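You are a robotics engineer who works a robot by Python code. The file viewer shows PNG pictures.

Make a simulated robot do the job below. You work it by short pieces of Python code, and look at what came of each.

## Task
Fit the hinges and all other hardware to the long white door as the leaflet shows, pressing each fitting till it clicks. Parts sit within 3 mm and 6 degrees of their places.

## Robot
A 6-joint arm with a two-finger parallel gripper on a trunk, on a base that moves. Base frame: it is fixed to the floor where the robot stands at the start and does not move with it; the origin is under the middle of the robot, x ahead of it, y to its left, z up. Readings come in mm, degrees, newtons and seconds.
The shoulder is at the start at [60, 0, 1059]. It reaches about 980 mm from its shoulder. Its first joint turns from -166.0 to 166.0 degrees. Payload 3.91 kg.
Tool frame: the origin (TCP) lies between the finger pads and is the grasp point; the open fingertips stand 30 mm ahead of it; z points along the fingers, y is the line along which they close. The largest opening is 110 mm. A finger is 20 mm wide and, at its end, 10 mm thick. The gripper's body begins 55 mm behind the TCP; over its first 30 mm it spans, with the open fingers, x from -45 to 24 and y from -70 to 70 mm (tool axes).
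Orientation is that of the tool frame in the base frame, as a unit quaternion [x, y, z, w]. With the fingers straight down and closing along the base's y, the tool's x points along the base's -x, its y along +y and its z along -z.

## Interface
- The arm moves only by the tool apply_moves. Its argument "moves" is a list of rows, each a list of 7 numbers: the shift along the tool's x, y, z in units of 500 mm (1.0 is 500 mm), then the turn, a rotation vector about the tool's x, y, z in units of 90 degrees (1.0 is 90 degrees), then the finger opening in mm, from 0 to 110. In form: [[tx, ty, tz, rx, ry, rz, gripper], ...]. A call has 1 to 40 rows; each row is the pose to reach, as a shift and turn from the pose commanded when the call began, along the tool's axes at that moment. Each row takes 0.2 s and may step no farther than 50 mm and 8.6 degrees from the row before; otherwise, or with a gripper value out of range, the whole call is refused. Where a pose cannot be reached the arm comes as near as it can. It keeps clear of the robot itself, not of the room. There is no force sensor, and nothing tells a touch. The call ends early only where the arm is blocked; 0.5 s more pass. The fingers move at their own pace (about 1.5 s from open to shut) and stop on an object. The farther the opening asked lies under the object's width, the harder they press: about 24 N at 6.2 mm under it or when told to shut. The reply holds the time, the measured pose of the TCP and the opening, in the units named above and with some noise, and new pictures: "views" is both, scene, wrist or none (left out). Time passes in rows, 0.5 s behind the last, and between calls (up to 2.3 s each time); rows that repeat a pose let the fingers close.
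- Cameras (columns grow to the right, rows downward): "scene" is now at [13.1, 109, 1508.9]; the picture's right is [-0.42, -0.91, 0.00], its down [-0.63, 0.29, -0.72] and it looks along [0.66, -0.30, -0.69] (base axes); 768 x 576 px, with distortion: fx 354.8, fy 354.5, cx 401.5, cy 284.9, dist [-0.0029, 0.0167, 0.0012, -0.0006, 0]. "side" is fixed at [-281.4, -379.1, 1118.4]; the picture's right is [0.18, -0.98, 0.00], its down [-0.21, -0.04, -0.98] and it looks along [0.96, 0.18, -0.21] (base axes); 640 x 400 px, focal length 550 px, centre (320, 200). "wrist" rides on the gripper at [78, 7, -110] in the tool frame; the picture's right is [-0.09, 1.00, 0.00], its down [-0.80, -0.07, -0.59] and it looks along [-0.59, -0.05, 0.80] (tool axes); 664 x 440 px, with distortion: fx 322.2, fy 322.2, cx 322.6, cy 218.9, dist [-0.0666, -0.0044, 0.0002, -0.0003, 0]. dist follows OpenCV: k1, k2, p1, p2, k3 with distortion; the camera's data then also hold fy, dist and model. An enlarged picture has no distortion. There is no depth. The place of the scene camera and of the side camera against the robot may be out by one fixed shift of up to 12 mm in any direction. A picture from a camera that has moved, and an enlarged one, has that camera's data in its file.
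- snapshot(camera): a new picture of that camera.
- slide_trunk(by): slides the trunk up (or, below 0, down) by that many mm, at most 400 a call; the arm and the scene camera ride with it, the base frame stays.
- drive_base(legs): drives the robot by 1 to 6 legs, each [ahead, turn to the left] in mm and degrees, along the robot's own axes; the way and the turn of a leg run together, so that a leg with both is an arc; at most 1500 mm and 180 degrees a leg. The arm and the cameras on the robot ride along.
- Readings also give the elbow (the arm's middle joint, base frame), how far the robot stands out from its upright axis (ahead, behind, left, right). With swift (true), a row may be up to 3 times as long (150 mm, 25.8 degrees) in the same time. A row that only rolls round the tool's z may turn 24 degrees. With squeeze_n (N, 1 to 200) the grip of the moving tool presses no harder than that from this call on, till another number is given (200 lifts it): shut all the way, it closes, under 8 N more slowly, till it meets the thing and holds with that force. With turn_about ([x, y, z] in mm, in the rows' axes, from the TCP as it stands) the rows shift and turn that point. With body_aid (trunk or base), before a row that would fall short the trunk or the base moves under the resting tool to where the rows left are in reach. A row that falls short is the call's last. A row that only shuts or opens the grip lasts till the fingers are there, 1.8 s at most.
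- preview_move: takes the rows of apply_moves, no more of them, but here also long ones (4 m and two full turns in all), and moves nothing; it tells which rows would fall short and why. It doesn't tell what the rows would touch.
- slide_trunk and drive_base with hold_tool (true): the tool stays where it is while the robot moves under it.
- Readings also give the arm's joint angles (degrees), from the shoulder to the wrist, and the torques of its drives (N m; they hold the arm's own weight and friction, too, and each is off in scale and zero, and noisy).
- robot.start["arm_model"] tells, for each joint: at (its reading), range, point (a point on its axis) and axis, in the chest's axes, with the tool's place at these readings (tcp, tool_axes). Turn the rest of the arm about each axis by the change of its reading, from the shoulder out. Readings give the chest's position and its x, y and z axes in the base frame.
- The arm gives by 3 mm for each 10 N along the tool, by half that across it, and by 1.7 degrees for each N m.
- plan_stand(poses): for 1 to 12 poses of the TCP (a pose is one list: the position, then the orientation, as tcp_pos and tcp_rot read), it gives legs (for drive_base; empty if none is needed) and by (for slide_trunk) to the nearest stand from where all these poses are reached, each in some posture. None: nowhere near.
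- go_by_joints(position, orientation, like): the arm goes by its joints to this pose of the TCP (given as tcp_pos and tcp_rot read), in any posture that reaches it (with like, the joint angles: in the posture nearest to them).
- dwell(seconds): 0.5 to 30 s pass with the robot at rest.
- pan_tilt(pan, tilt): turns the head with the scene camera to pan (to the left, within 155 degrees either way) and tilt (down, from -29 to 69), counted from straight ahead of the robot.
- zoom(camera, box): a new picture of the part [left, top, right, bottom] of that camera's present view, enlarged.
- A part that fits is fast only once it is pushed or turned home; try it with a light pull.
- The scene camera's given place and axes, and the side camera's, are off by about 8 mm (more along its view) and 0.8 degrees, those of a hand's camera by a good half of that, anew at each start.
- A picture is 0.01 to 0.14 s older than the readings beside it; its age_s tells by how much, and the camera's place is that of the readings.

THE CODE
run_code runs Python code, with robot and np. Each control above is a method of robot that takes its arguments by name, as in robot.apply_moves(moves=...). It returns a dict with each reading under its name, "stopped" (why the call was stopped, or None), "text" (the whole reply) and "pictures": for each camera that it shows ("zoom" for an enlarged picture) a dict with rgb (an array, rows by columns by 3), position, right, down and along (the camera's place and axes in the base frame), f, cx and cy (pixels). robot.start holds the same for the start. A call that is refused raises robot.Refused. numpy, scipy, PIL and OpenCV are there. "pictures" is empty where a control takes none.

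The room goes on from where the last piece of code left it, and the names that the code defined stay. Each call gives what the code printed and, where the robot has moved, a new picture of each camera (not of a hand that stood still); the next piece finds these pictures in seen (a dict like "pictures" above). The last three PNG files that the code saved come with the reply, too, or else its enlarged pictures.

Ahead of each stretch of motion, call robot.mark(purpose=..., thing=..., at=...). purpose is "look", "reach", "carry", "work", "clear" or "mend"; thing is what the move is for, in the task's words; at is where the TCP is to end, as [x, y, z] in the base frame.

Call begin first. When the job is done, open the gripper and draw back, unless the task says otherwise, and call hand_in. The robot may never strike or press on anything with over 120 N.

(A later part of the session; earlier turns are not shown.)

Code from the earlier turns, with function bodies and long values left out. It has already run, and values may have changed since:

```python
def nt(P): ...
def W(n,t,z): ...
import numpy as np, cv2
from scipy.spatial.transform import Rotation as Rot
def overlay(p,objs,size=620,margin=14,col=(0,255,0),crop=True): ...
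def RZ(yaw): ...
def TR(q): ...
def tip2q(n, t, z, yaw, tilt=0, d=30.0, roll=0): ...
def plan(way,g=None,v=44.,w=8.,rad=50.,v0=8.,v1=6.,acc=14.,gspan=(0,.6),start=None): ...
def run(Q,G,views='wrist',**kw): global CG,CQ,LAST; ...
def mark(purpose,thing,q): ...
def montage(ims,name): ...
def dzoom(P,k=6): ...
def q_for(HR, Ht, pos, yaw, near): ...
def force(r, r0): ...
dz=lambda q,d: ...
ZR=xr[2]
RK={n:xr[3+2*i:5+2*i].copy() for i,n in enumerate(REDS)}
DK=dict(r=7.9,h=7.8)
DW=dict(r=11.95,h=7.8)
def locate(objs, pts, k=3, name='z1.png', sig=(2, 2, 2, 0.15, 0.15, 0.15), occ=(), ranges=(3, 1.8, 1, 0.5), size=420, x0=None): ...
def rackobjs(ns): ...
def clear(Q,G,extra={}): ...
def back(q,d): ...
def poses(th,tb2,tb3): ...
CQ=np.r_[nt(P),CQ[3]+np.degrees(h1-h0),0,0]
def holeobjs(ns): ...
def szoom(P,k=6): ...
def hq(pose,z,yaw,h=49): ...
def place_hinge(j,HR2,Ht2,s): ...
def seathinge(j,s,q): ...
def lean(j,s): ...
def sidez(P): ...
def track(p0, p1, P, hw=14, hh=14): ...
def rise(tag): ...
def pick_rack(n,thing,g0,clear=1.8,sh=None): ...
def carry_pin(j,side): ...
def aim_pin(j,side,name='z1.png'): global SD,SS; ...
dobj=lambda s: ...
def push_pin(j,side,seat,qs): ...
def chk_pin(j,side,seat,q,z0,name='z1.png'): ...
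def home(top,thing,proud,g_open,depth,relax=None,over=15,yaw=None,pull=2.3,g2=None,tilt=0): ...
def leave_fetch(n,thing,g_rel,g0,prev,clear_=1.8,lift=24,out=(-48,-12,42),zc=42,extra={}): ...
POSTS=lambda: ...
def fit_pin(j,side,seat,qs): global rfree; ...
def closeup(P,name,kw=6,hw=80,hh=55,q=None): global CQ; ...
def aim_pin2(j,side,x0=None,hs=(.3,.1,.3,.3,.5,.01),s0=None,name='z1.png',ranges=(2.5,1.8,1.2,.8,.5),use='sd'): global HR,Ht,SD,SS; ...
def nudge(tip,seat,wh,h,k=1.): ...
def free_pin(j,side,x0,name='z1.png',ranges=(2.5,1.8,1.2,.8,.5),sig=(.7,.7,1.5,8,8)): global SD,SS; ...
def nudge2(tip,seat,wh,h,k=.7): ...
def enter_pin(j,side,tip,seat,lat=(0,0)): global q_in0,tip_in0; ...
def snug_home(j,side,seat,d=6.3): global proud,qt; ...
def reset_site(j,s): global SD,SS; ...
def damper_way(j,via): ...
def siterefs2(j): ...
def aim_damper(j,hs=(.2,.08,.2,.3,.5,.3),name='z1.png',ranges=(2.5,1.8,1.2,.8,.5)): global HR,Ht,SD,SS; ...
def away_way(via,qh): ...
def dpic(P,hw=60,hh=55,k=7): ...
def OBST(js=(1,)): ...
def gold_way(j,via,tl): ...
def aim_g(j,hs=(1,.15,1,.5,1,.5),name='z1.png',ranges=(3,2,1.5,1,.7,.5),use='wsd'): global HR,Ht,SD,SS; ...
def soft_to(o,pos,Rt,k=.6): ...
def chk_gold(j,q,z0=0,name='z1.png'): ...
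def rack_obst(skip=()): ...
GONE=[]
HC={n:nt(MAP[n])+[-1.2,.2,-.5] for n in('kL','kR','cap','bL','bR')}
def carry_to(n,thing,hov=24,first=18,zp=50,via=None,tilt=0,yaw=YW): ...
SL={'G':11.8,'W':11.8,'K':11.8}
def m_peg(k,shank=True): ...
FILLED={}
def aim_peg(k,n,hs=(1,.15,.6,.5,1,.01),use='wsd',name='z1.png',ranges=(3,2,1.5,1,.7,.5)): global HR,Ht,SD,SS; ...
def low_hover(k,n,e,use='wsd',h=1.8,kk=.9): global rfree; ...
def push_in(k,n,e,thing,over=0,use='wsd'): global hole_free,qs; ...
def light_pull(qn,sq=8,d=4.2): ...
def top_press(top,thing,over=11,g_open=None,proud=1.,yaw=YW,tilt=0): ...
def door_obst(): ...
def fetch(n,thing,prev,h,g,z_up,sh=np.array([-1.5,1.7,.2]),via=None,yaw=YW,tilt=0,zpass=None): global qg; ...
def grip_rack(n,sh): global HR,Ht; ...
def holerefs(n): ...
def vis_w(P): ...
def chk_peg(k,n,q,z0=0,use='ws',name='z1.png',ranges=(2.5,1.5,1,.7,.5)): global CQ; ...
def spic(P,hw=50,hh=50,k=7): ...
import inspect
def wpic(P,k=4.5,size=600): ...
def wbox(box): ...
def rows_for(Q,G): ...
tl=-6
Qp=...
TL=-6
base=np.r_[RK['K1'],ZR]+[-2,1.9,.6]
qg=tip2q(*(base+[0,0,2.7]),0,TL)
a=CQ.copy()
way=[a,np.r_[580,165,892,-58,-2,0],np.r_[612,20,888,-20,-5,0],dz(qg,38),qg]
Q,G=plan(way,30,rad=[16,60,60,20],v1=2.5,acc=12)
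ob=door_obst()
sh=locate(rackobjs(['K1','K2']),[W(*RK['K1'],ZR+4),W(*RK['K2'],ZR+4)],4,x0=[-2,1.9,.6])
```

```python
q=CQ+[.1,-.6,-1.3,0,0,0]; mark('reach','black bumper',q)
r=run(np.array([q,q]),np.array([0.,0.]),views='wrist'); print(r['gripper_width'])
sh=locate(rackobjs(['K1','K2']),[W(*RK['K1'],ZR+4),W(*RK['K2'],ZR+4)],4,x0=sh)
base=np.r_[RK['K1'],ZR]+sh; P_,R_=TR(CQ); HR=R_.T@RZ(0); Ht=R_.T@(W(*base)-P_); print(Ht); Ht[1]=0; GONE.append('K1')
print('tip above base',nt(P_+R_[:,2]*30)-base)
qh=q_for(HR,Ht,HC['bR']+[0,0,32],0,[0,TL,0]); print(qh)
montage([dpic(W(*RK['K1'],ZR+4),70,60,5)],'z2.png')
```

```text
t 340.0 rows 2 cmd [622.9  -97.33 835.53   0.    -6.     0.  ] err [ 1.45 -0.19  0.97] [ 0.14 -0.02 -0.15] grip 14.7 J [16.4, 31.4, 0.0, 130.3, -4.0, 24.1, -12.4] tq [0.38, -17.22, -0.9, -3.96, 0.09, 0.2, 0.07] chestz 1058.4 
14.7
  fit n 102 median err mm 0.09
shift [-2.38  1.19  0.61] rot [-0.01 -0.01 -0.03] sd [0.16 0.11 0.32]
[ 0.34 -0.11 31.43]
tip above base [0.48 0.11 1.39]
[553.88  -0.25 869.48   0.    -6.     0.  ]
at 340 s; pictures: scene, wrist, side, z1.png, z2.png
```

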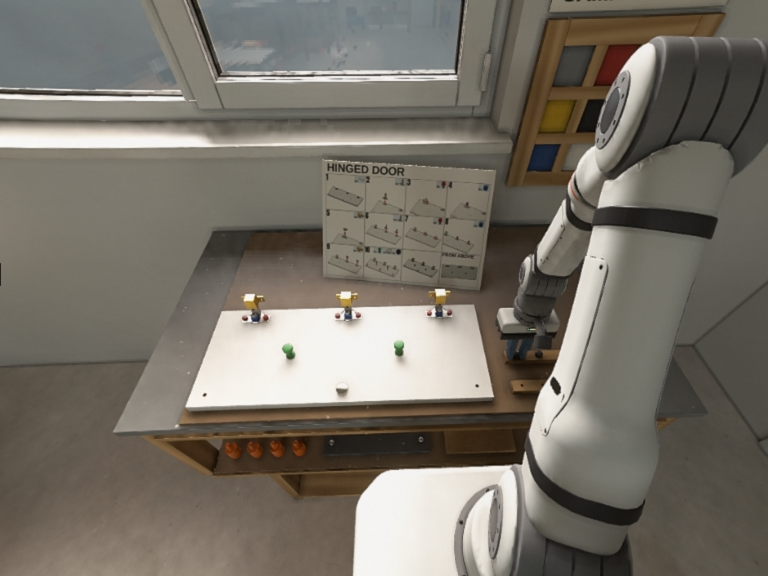

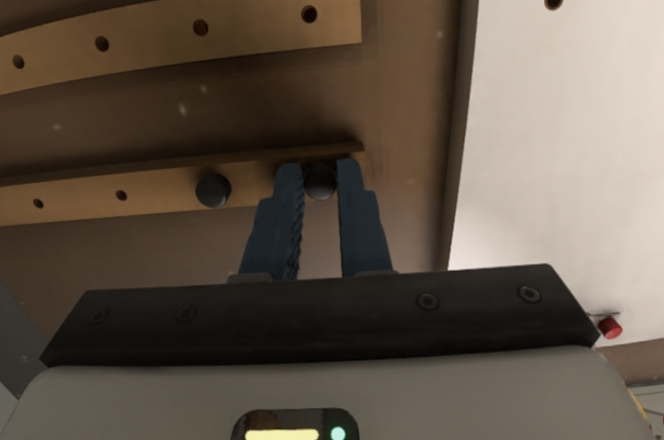

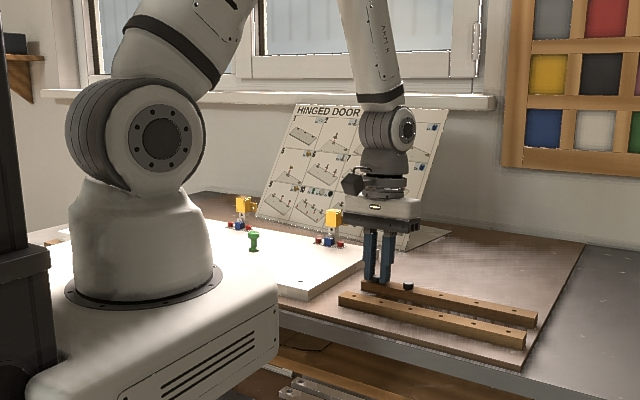

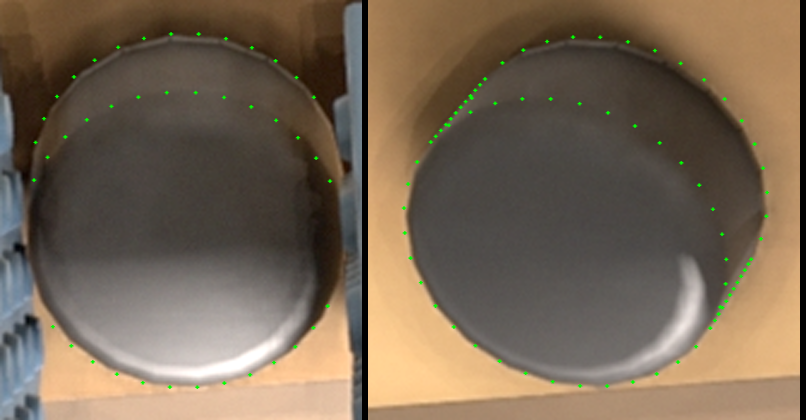

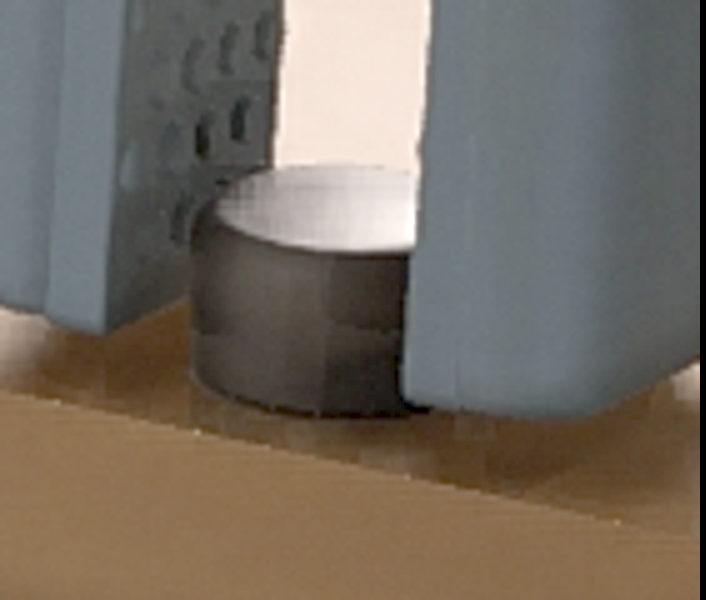

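```python
Q,G=carry_to('bR','black bumper',hov=32,first=18,zp=40,tilt=TL,yaw=0)
ob=door_obst(); ob.update(rack_obst()); J=clear(Q,G,ob); print(np.round(Q,1))
r=run(Q,G); rfree=r
SS=np.array([-1.3,.5,-.7]); SD=np.array([-1.3,.5,-.7])
Pb=TR(CQ)[0]+TR(CQ)[1]@Ht
montage([dpic(Pb-[0,0,10],70,110,4),spic(Pb-[0,0,10],70,70,5)],'z2.png')
```

```text
8 rows {'leaf': (183, 'finger', 0), 'sill': (351, 'wrist', 1), 'wall': (389, 'wrist', 1), 'door': (6, 'finger', 0), 'p1': (453, 'hand', 7), 'p2': (262, 'hand', 7), 'p3': (123, 'hand', 0), 'g1': (436, 'hand', 7), 'g2': (248, 'hand', 7), 'g3': (111, 'hand', 0), 'kR': (121, 'hand', 7), 'kL': (332, 'hand', 7), 'cap': (226, 'hand', 7), 'K2': (32, 'finger', 0)} 
Jmin [  2.43  19.11   0.   130.37  -3.95  21.19 -12.91] Jmax [ 16.31  30.39   0.   144.43  -0.67  28.62  -1.7 ] max step [4.06 2.59 0.   4.54 0.85 2.18 3.44]
[[622.9 -97.3 843.9   0.   -6.    0. ]
 [622.9 -97.3 853.5   0.   -6.    0. ]
 [621.7 -95.6 869.3   0.   -6.    0. ]
 [606.9 -74.8 876.4   0.   -6.    0. ]
 [585.4 -44.5 877.7   0.   -6.    0. ]
 [567.2 -19.  878.7   0.   -6.    0. ]
 [555.6  -2.7 877.3   0.   -6.    0. ]
 [553.9  -0.3 869.5   0.   -6.    0. ]]
t 342.0 rows 8 cmd [553.88  -0.25 869.48   0.    -6.     0.  ] err [ 0.76 -1.53  0.82] [ 0.14 -0.02 -0.15] grip 13.6 J [2.5, 20.2, 0.0, 144.5, -0.6, 21.3, -1.8] tq [0.18, -15.01, -1.02, -4.09, 0.13, 0.26, 0.05] chestz 1058.3
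at 342 s; pictures: scene, wrist, side, z2.png
```

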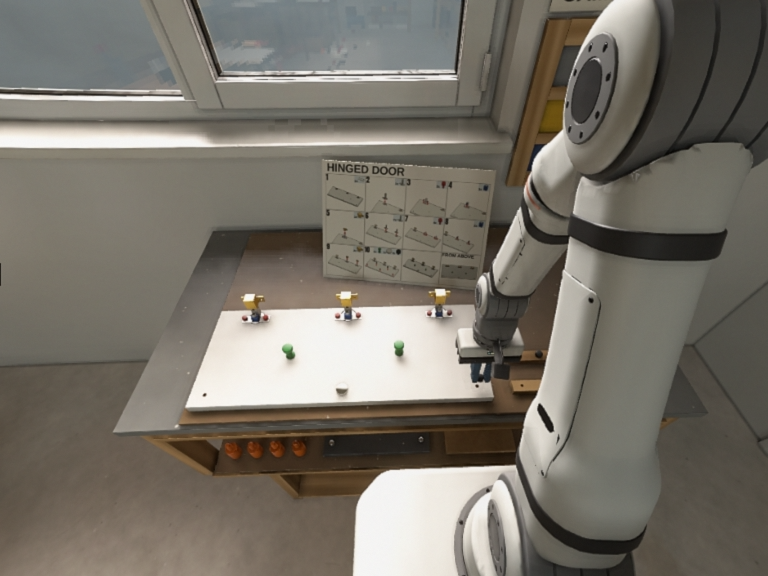

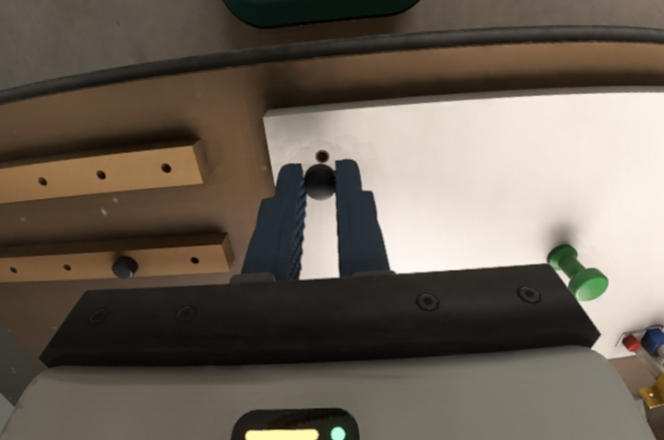

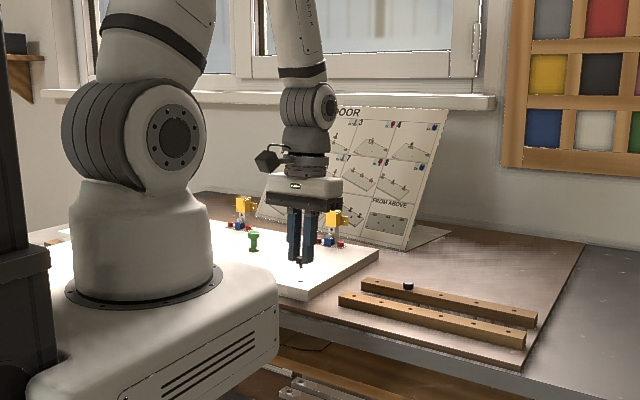

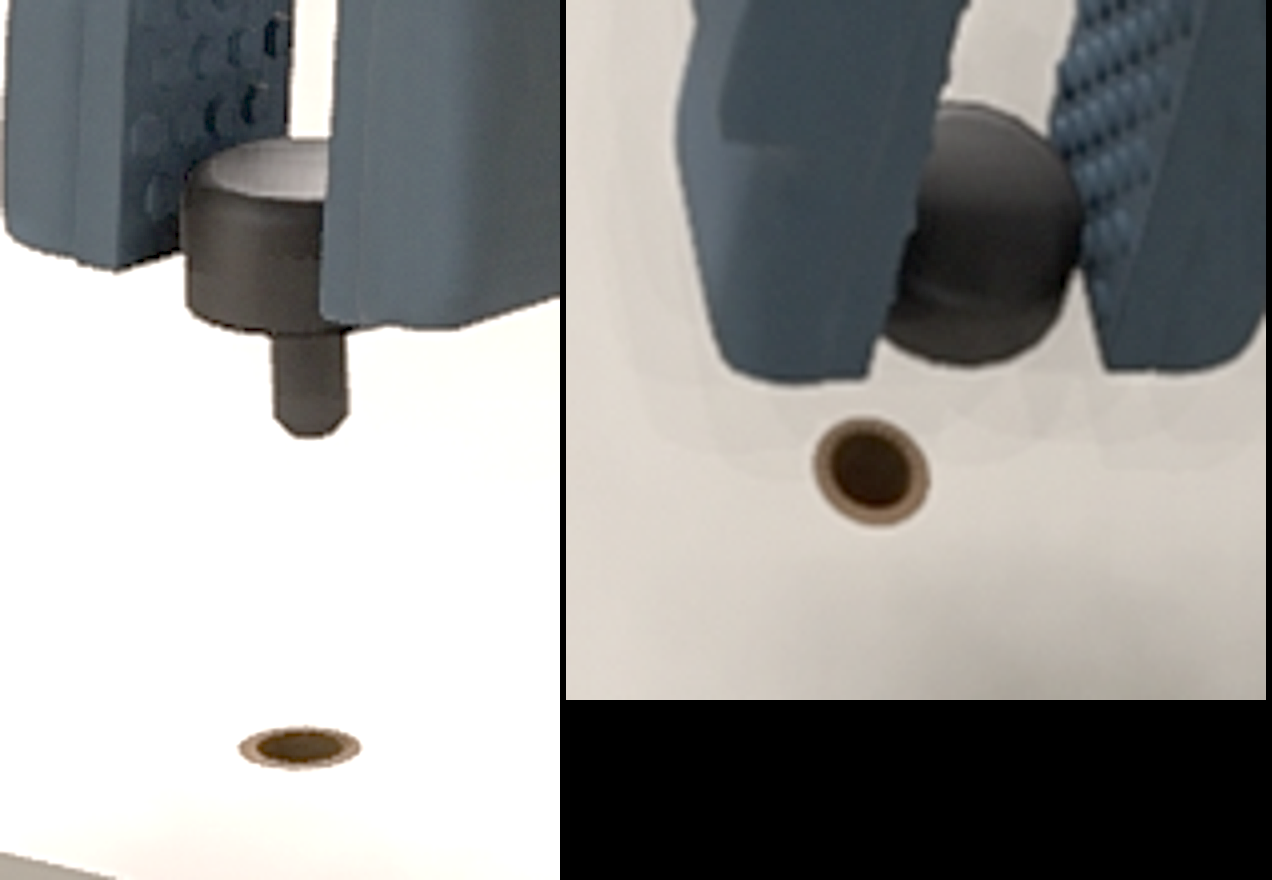

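```python
SL['K']=9.0
o,e=aim_peg('K','bR',use='wsd'); print(HC['bR'])
```

```text
fit n 552 median err mm 0.12
in hand [-0.36  0.05  0.4   0.1  -0.69  0.  ] sd [0.14 0.08 0.21 0.43 0.65 0.01] 
site [550.05   0.24 807.13] change [-0.2   0.49  0.87] sd [0.12 0.09 0.24] rot [-0.1  -0.04  0.07] cams [-1.35  0.73 -0.47 -1.74  0.88  0.26]
TIP rel hole [ 0.67 -0.47 21.69] lean (n,t) [-0.69  0.1 ] Ht [-0.07  0.04 31.83] 2
[550.05   0.24 807.13]
at 342 s; pictures: z1.png
```

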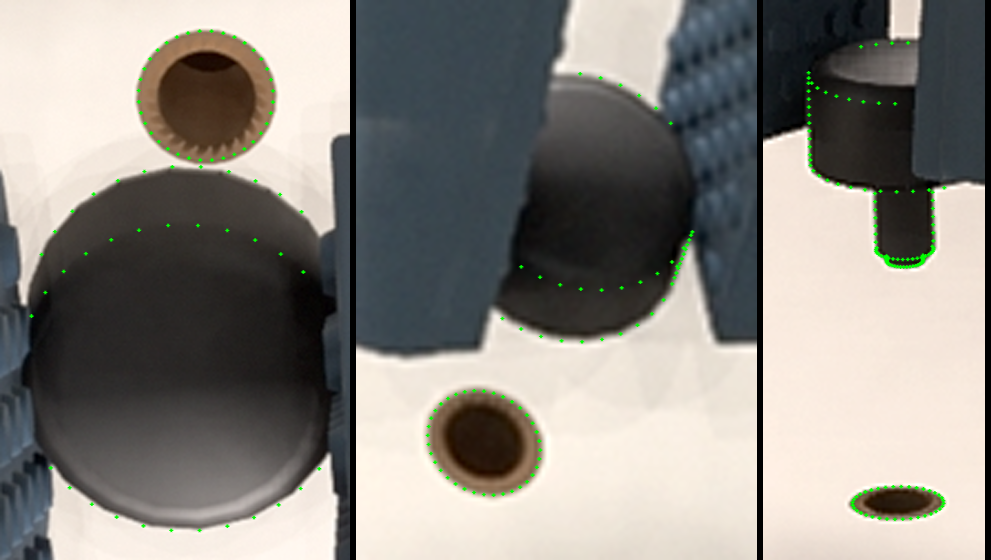

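```python
o,e=low_hover('K','bR',e,use='wsd'); print(HC['bR'])
```

```text
t 342.7 rows 2 cmd [553.27   0.17 849.59   0.    -6.     0.  ] err [ 0.53 -1.74  1.61] [ 0.14 -0.02 -0.15] grip 13.6 J [2.5, 23.7, 0.0, 144.7, -0.7, 17.7, -1.6] tq [-0.48, -15.81, -1.01, -3.16, 0.08, 0.29, -0.01] chestz 1058.4 
  fit n 339 median err mm 0.08
in hand [-0.    0.    0.01  0.01 -0.03  0.  ] sd [0.1  0.05 0.13 0.15 0.19 0.01] 
site [550.58   0.49 806.11] change [ 0.53  0.25 -1.01] sd [0.24 0.27 0.25] rot [-0.06 -0.06  0.05] cams [-1.69  1.23 -0.58 -1.28  1.01 -0.69]
TIP rel hole [-0.45 -0.29  2.8 ] lean (n,t) [-0.72  0.11] Ht [-0.07  0.04 31.85] 1
[550.58   0.49 806.11]
at 343 s; pictures: scene, wrist, side, z2.png
```

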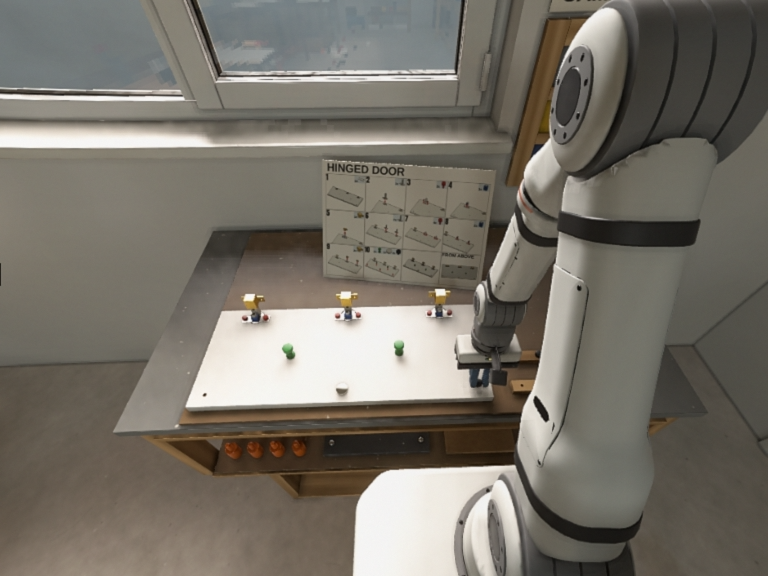

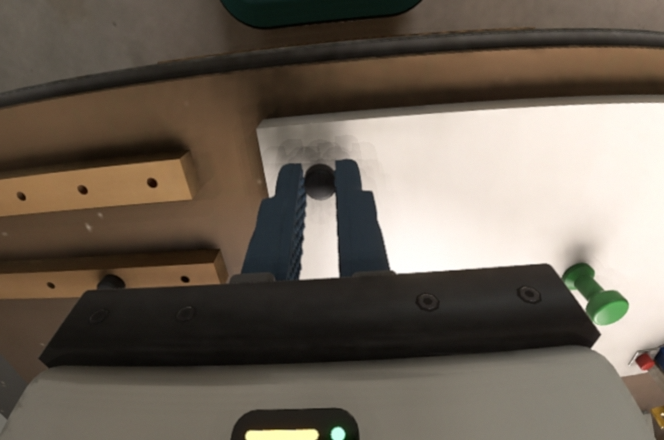

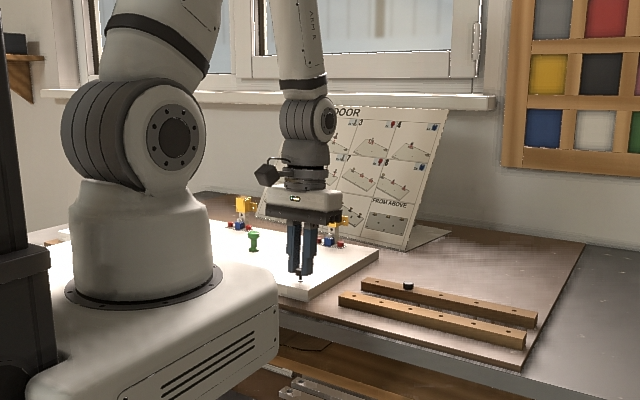

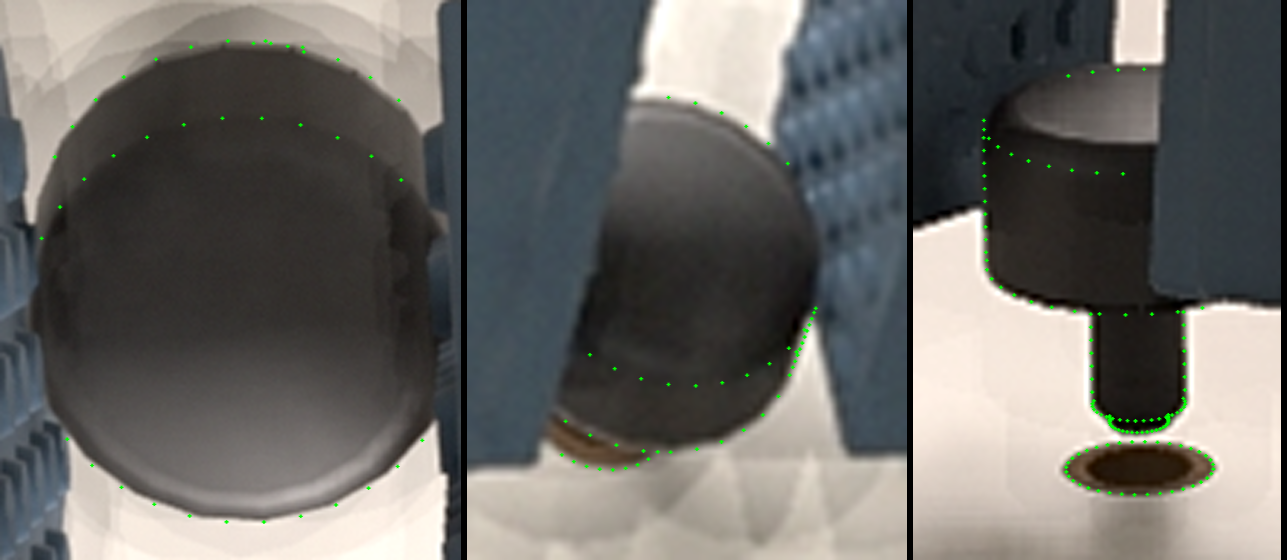

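```python
hole_free=HC['bR'].copy(); qs=CQ+[-e[0]*.6,-e[1]*.6,-e[2]-SL['K'],0,0,0]; mark('work','black bumper',qs)
Q=[dz(qs,SL['K']-.5),dz(qs,4.5),dz(qs,.5),dz(qs,-3.5),dz(qs,-7),dz(qs,-7)]
r=run(np.array(Q),np.zeros(len(Q))); print('force',force(r,rfree))
o,e2=aim_peg('K','bR',hs=(.3,.05,1.,.8,1.5,.01),use='wsd',ranges=(3.5,2.5,1.8,1.2,.8,.5))
dB=dpic(W(*hole_free)+[0,0,4],70,55,8); montage([dB],'z2.png')
```

```text
t 344.0 rows 6 cmd [553.54   0.35 830.79   0.    -6.     0.  ] err [ 1.25 -1.42  8.01] [ 0.16 -0.13 -0.15] grip 14.3 J [2.4, 26.2, 0.0, 144.5, -0.8, 15.3, -1.4] tq [-0.54, -10.35, -1.0, -2.43, -0.03, -0.51, 0.09] chestz 1059.5 
force [19.1  9.7]
  fit n 102 median err mm 0.05
in hand [-0.07 -0.01 -0.29 -0.19 -0.02 -0.  ] sd [0.25 0.05 0.41 0.74 1.3  0.01] 
site [550.69   0.89 806.65] change [0.11 0.4  0.53] sd [1.5  1.27 0.84] rot [ 0.01 -0.01  0.  ] cams [-1.71  0.93 -0.48 -1.17  1.16  0.05]
TIP rel hole [ -0.19  -0.49 -16.25] lean (n,t) [-0.74 -0.08] Ht [-0.14  0.05 31.56] 1
at 344 s; pictures: scene, wrist, side, z1.png, z2.png
```

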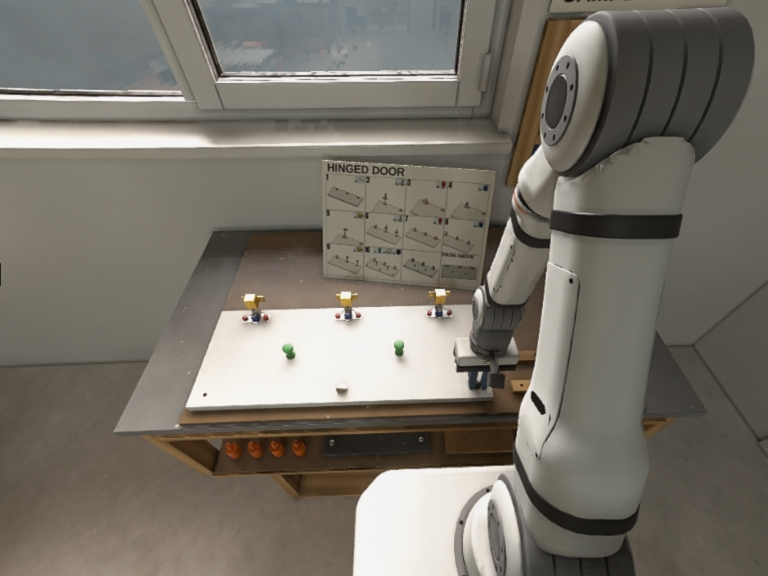

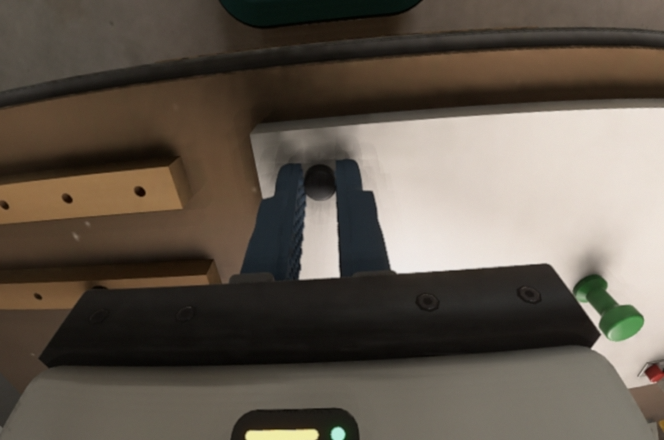

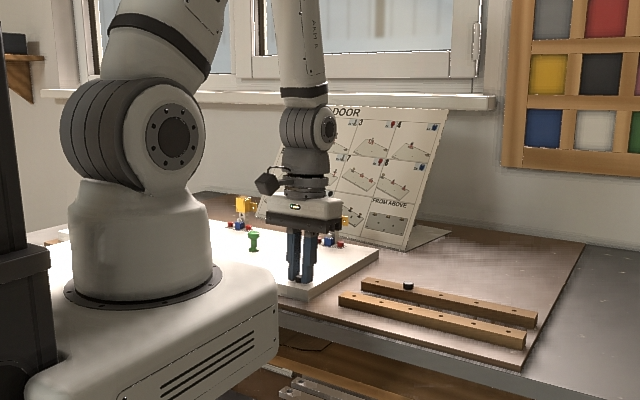

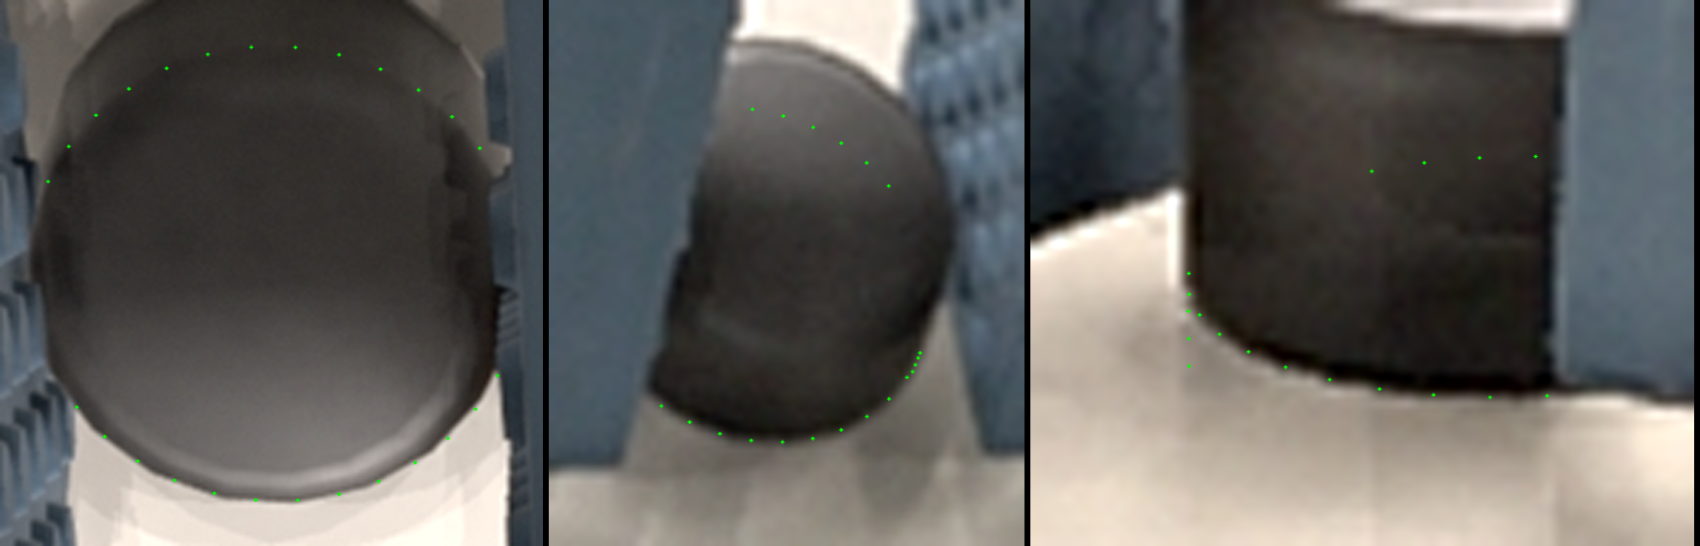

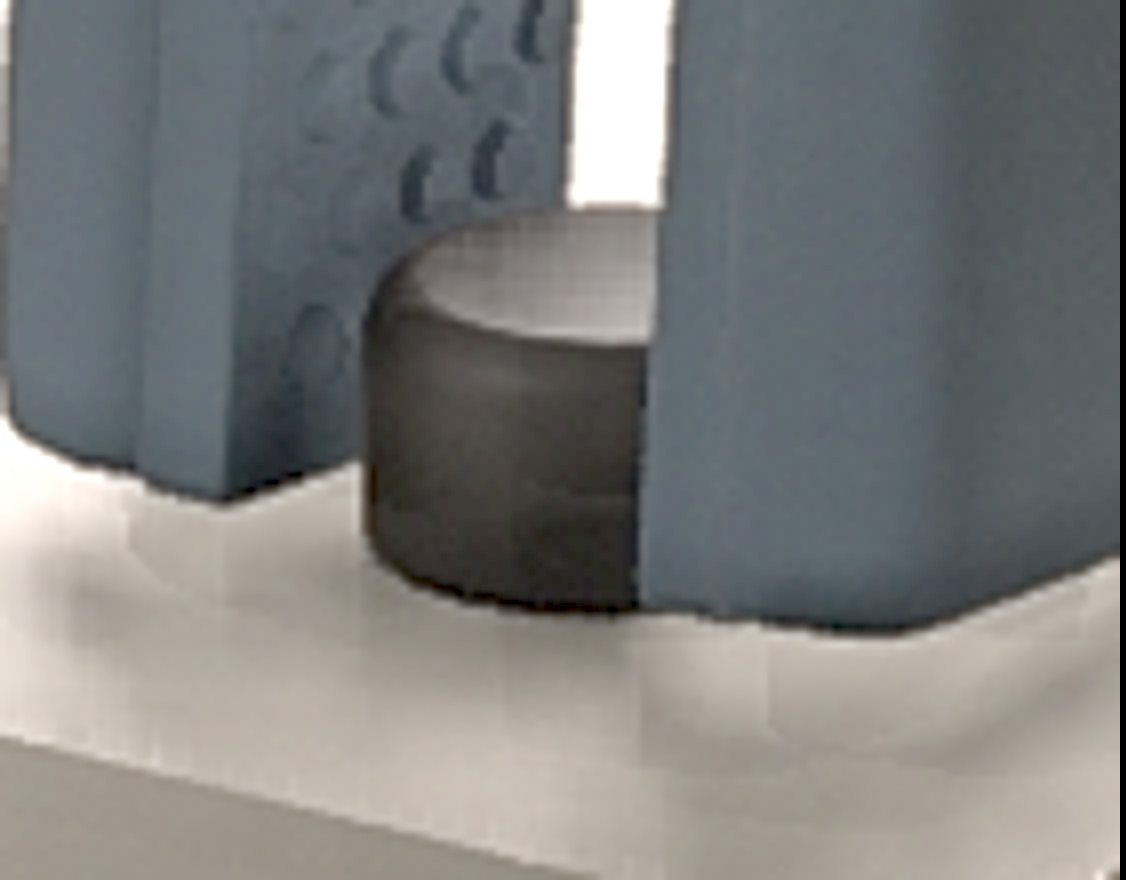

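```python
SD=np.array([-1.28,1.01,-.69]); SS=np.array([-1.69,1.23,-.58]); HC['bR']=hole_free.copy()
def side_ov(s,k='K',size=600):
    p=dzoom(W(*s)+[0,0,10]); return overlay(dict(p,occ=[],position=p['position']+W(*SD)),[(m_peg(k,False),RZ(0),W(*s))],size)
b1=side_ov(hole_free)
mark('work','black bumper',dz(qs,3))
r=light_pull(dz(qs,-.5),sq=5,d=3.6)
b2=side_ov(hole_free); montage([b1,b2],'z1.png')
dB2=dpic(W(*hole_free)+[0,0,4],70,55,8); montage([dB,dB2],'z2.png')
```

```text
t 345.3 rows 5 cmd [553.54   0.35 840.89   0.    -6.     0.  ] err [ 1.25 -0.89  0.01] [ 0.16 -0.13 -0.15] grip 14.8 J [2.4, 25.6, 0.0, 144.6, -0.8, 15.6, -1.4] tq [0.27, -17.69, -1.34, -3.36, 0.03, 0.5, 0.05] chestz 1059.3 
force [-6.6 -2.5] 14.8
at 345 s; pictures: scene, wrist, side, z1.png, z2.png
```

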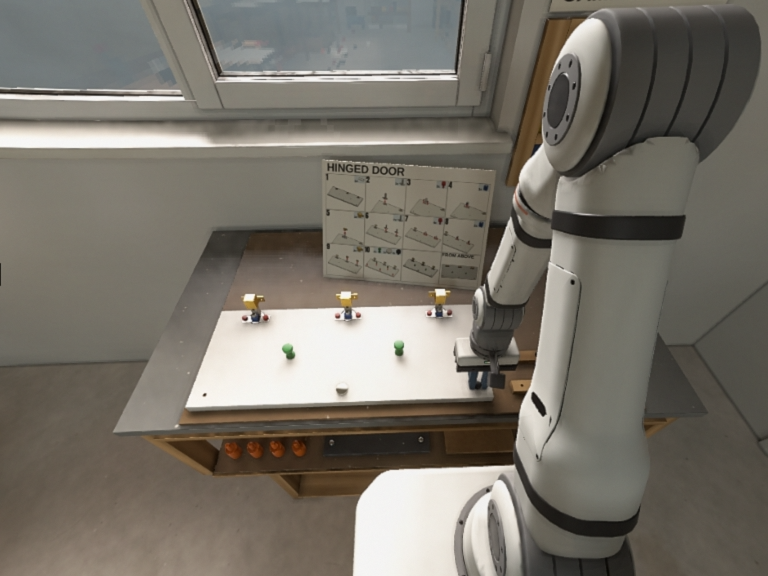

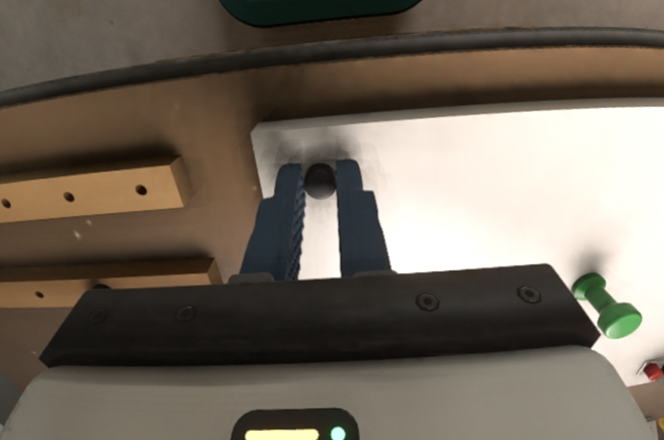

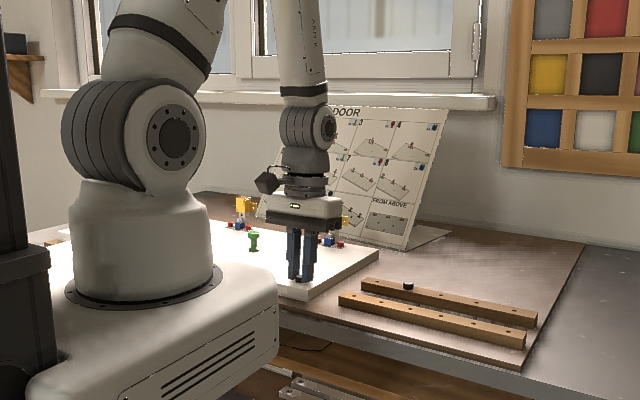

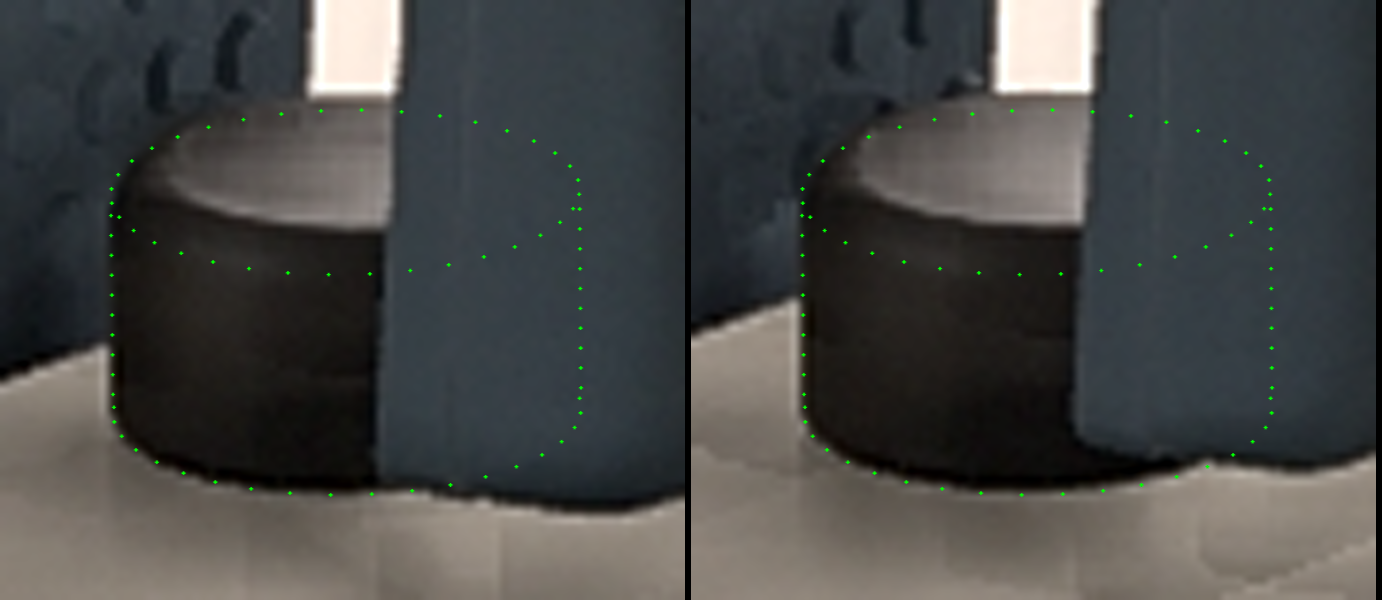

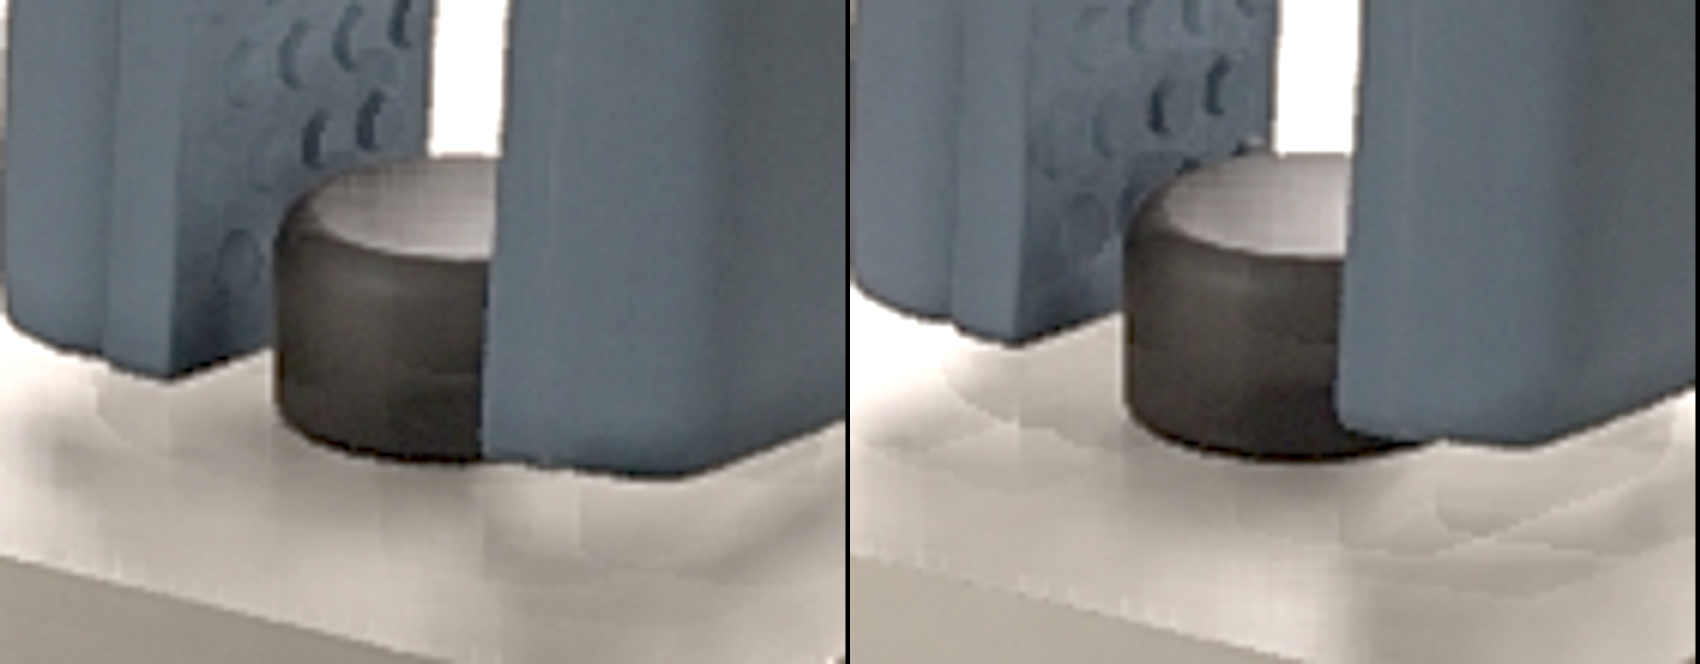

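```python
FILLED['bR']='K'
base=np.r_[RK['K2'],ZR]+[-2,1.5,0.]; qg=tip2q(*(base+[0,0,1.8]),0,0)
a=CQ.copy(); a[2]=872
way=[a,dz(qg,36),qg]
Q,G=plan(way,26,rad=[16,20],v1=2.5,acc=12); G[:]=26; ob=door_obst(); ob.update(rack_obst(('K2',))); J=clear(Q,G,ob); print(np.round(Q,1))
assert J[:,3].max()<145.5
mark('clear','black bumper',a)
r=run(np.array([CQ]),np.array([26.]),views='none',squeeze_n=200)
mark('reach','black bumper',qg)
r=run(Q,G)
sh=locate(rackobjs(['K2']),[W(*RK['K2'],ZR+4)],4,x0=[-2,1.5,0.])
montage([dpic(W(*RK['K2'],ZR+4),70,60,5),side_ov(hole_free)],'z2.png')
```

```text
8 rows {'leaf': (192, 'finger', 7), 'sill': (375, 'wrist', 6), 'wall': (413, 'wrist', 6), 'door': (-2, 'finger', 7), 'p1': (451, 'hand', 0), 'p2': (260, 'hand', 0), 'p3': (153, 'hand', 3), 'g1': (434, 'hand', 0), 'g2': (245, 'hand', 0), 'g3': (143, 'hand', 3), 'kR': (111, 'hand', 0), 'kL': (328, 'hand', 0), 'cap': (218, 'hand', 0), 'bR': (9, 'finger', 0)} 
Jmin [  2.32  20.21   0.   131.18  -2.    17.68 -24.63] Jmax [ 24.73  31.14   0.   144.54  -0.    22.36  -1.52] max step [6.05 2.95 0.   3.81 0.96 3.22 6.1 ]
[[ 553.5    0.3  854.4    0.    -6.     0. ]
 [ 558.9  -11.8  871.8    0.    -5.5    0. ]
 [ 573.6  -45.   871.8    0.    -4.2    0. ]
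 [ 590.9  -84.1  871.7    0.    -2.6    0. ]
 [ 607.5 -121.8  871.6    0.    -1.1    0. ]
 [ 618.8 -147.1  862.8    0.    -0.1    0. ]
 [ 619.7 -149.2  843.6    0.     0.     0. ]
 [ 619.7 -149.2  835.5    0.     0.     0. ]]
t 346.1 rows 1 cmd [553.54   0.35 840.89   0.    -6.     0.  ] err [ 0.15 -1.64  0.51] [ 0.16 -0.13 -0.15] grip 26.0 J [2.4, 25.4, 0.0, 144.6, -0.8, 15.8, -1.4] tq [0.03, -15.45, -0.73, -2.77, 0.11, 0.35, 0.0] chestz 1059.4 
t 348.2 rows 8 cmd [ 619.69 -149.24  835.49    0.      0.      0.  ] err [ 1.09 -2.65  0.91] [0.   0.   0.01] grip 26.0 J [25.0, 31.0, 0.0, 131.3, 0.2, 17.8, -25.1] tq [0.37, -19.19, -1.2, -4.63, -0.03, 0.14, 0.07] chestz 1059.4 
  fit n 65 median err mm 0.06
shift [-1.26  1.52 -0.87] rot [-0.01  0.    0.  ] sd [0.41 0.07 0.73]
at 348 s; pictures: scene, wrist, side, z1.png, z2.png
```

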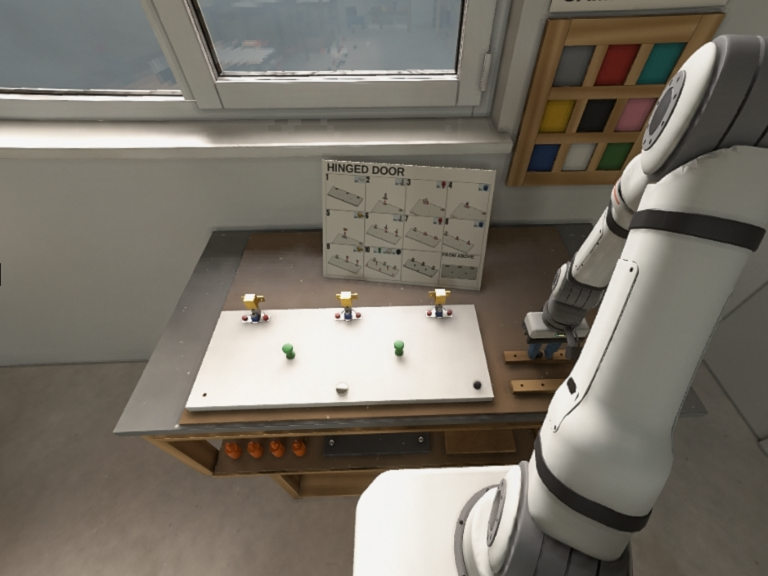

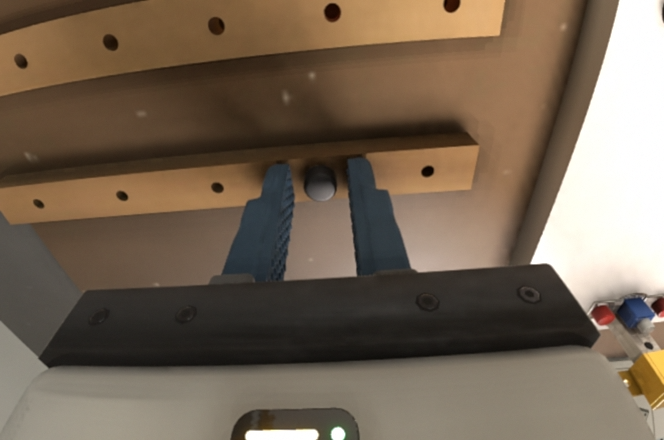

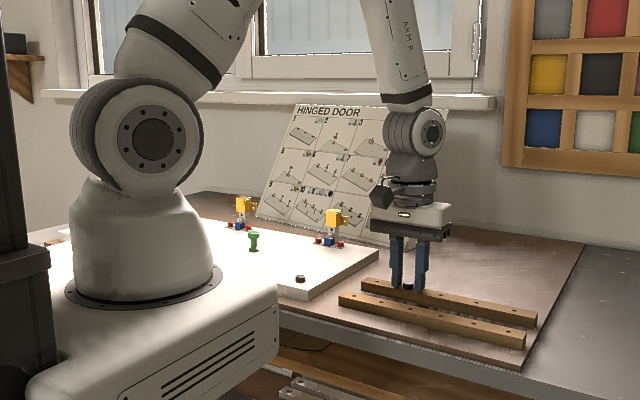

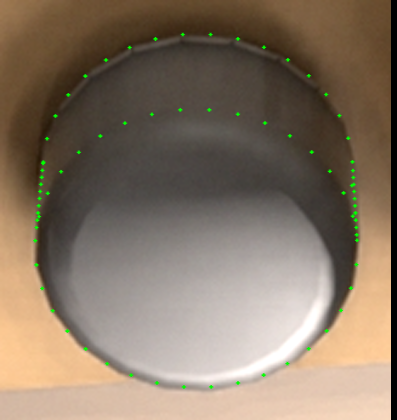

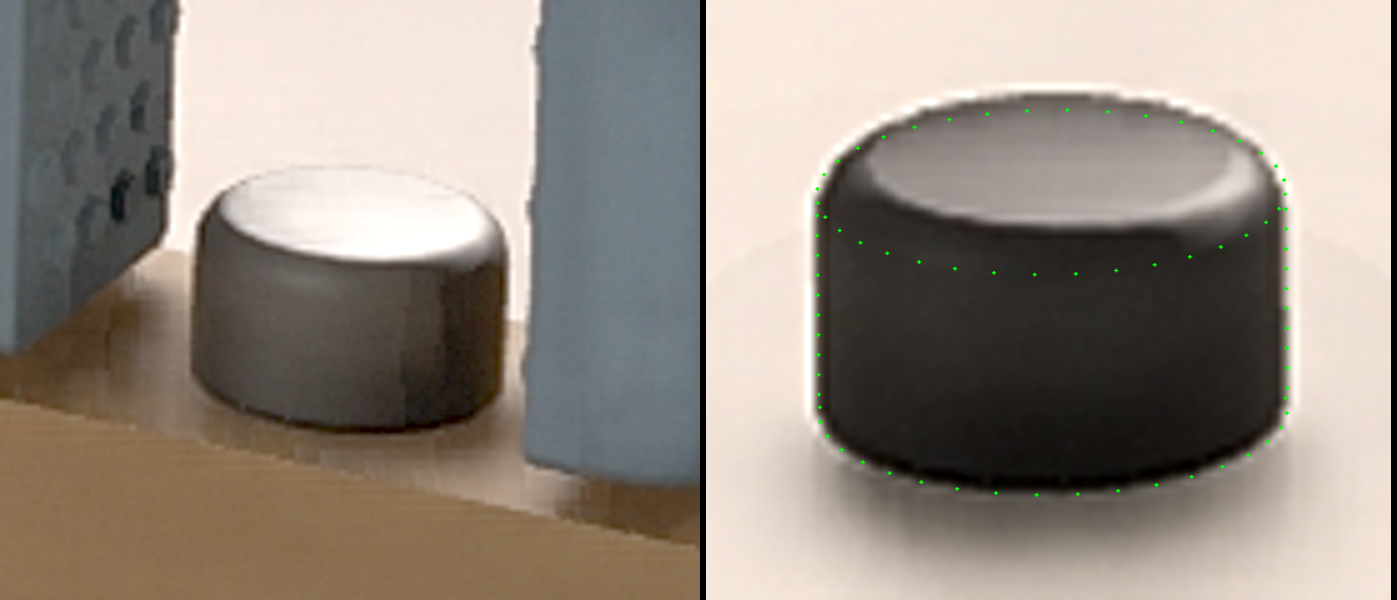

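```python
sh=np.array([-1.7,1.52,-.1])
r=grip_rack('K2',sh)
assert 12.5<r['gripper_width']<16.5
via=[np.r_[612,10,CQ[2]+54,0,0,0],np.r_[580,230,CQ[2]+56,0,0,0]]
Q,G=carry_to('bL','black bumper',hov=26,first=16,zp=46,via=via,yaw=0)
ob=door_obst(); J=clear(Q,G,ob); print(np.round(Q[:,:3]))
print(robot.preview_move(moves=rows_for(Q,G))['text'])
```

```text
t 348.7 rows 1 cmd [ 619.69 -149.24  835.49    0.      0.      0.  ] err [ 0.75 -0.95  1.81] [-0.11 -0.02  0.01] grip 14.4 J [24.8, 31.0, 0.0, 131.3, 0.2, 17.7, -24.9] tq [-0.33, -18.18, -1.11, -4.05, 0.0, 0.27, 0.06] chestz 1059.3 
14.4
[-0.3  0.  31.9]
22 rows {'leaf': (195, 'finger', 4), 'sill': (375, 'wrist', 0), 'wall': (413, 'wrist', 0), 'door': (5, 'finger', 0), 'p1': (172, 'hand', 16), 'p2': (154, 'hand', 10), 'p3': (128, 'finger', 7), 'g1': (169, 'hand', 15), 'g2': (149, 'hand', 10), 'g3': (123, 'finger', 6), 'kR': (33, 'finger', 9), 'kL': (53, 'finger', 15), 'cap': (45, 'finger', 13), 'bR': (59, 'finger', 6)} 
Jmin [-62.63  19.26   0.    85.58  -0.    18.74 -24.63] Jmax [ 24.73  48.1    0.   138.81   0.01  47.25  62.71] max step [7.11 3.62 0.   7.23 0.   3.6  7.11]
[[ 620. -149.  843.]
 [ 620. -149.  851.]
 [ 620. -149.  869.]
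 [ 618. -123.  883.]
 [ 616.  -82.  885.]
 [ 614.  -40.  887.]
 [ 611.    2.  889.]
 [ 607.   44.  890.]
 [ 601.   86.  890.]
 [ 595.  128.  891.]
 [ 589.  170.  891.]
 [ 583.  212.  891.]
 [ 578.  254.  891.]
 [ 574.  296.  890.]
 [ 570.  338.  890.]
 [ 566.  381.  889.]
 [ 562.  423.  888.]
 [ 559.  465.  888.]
 [ 555.  507.  887.]
 [ 551.  543.  886.]
 [ 550.  560.  874.]
 [ 550.  560.  864.]]
every row is in reach
at 349 s; pictures: scene, wrist, side
```

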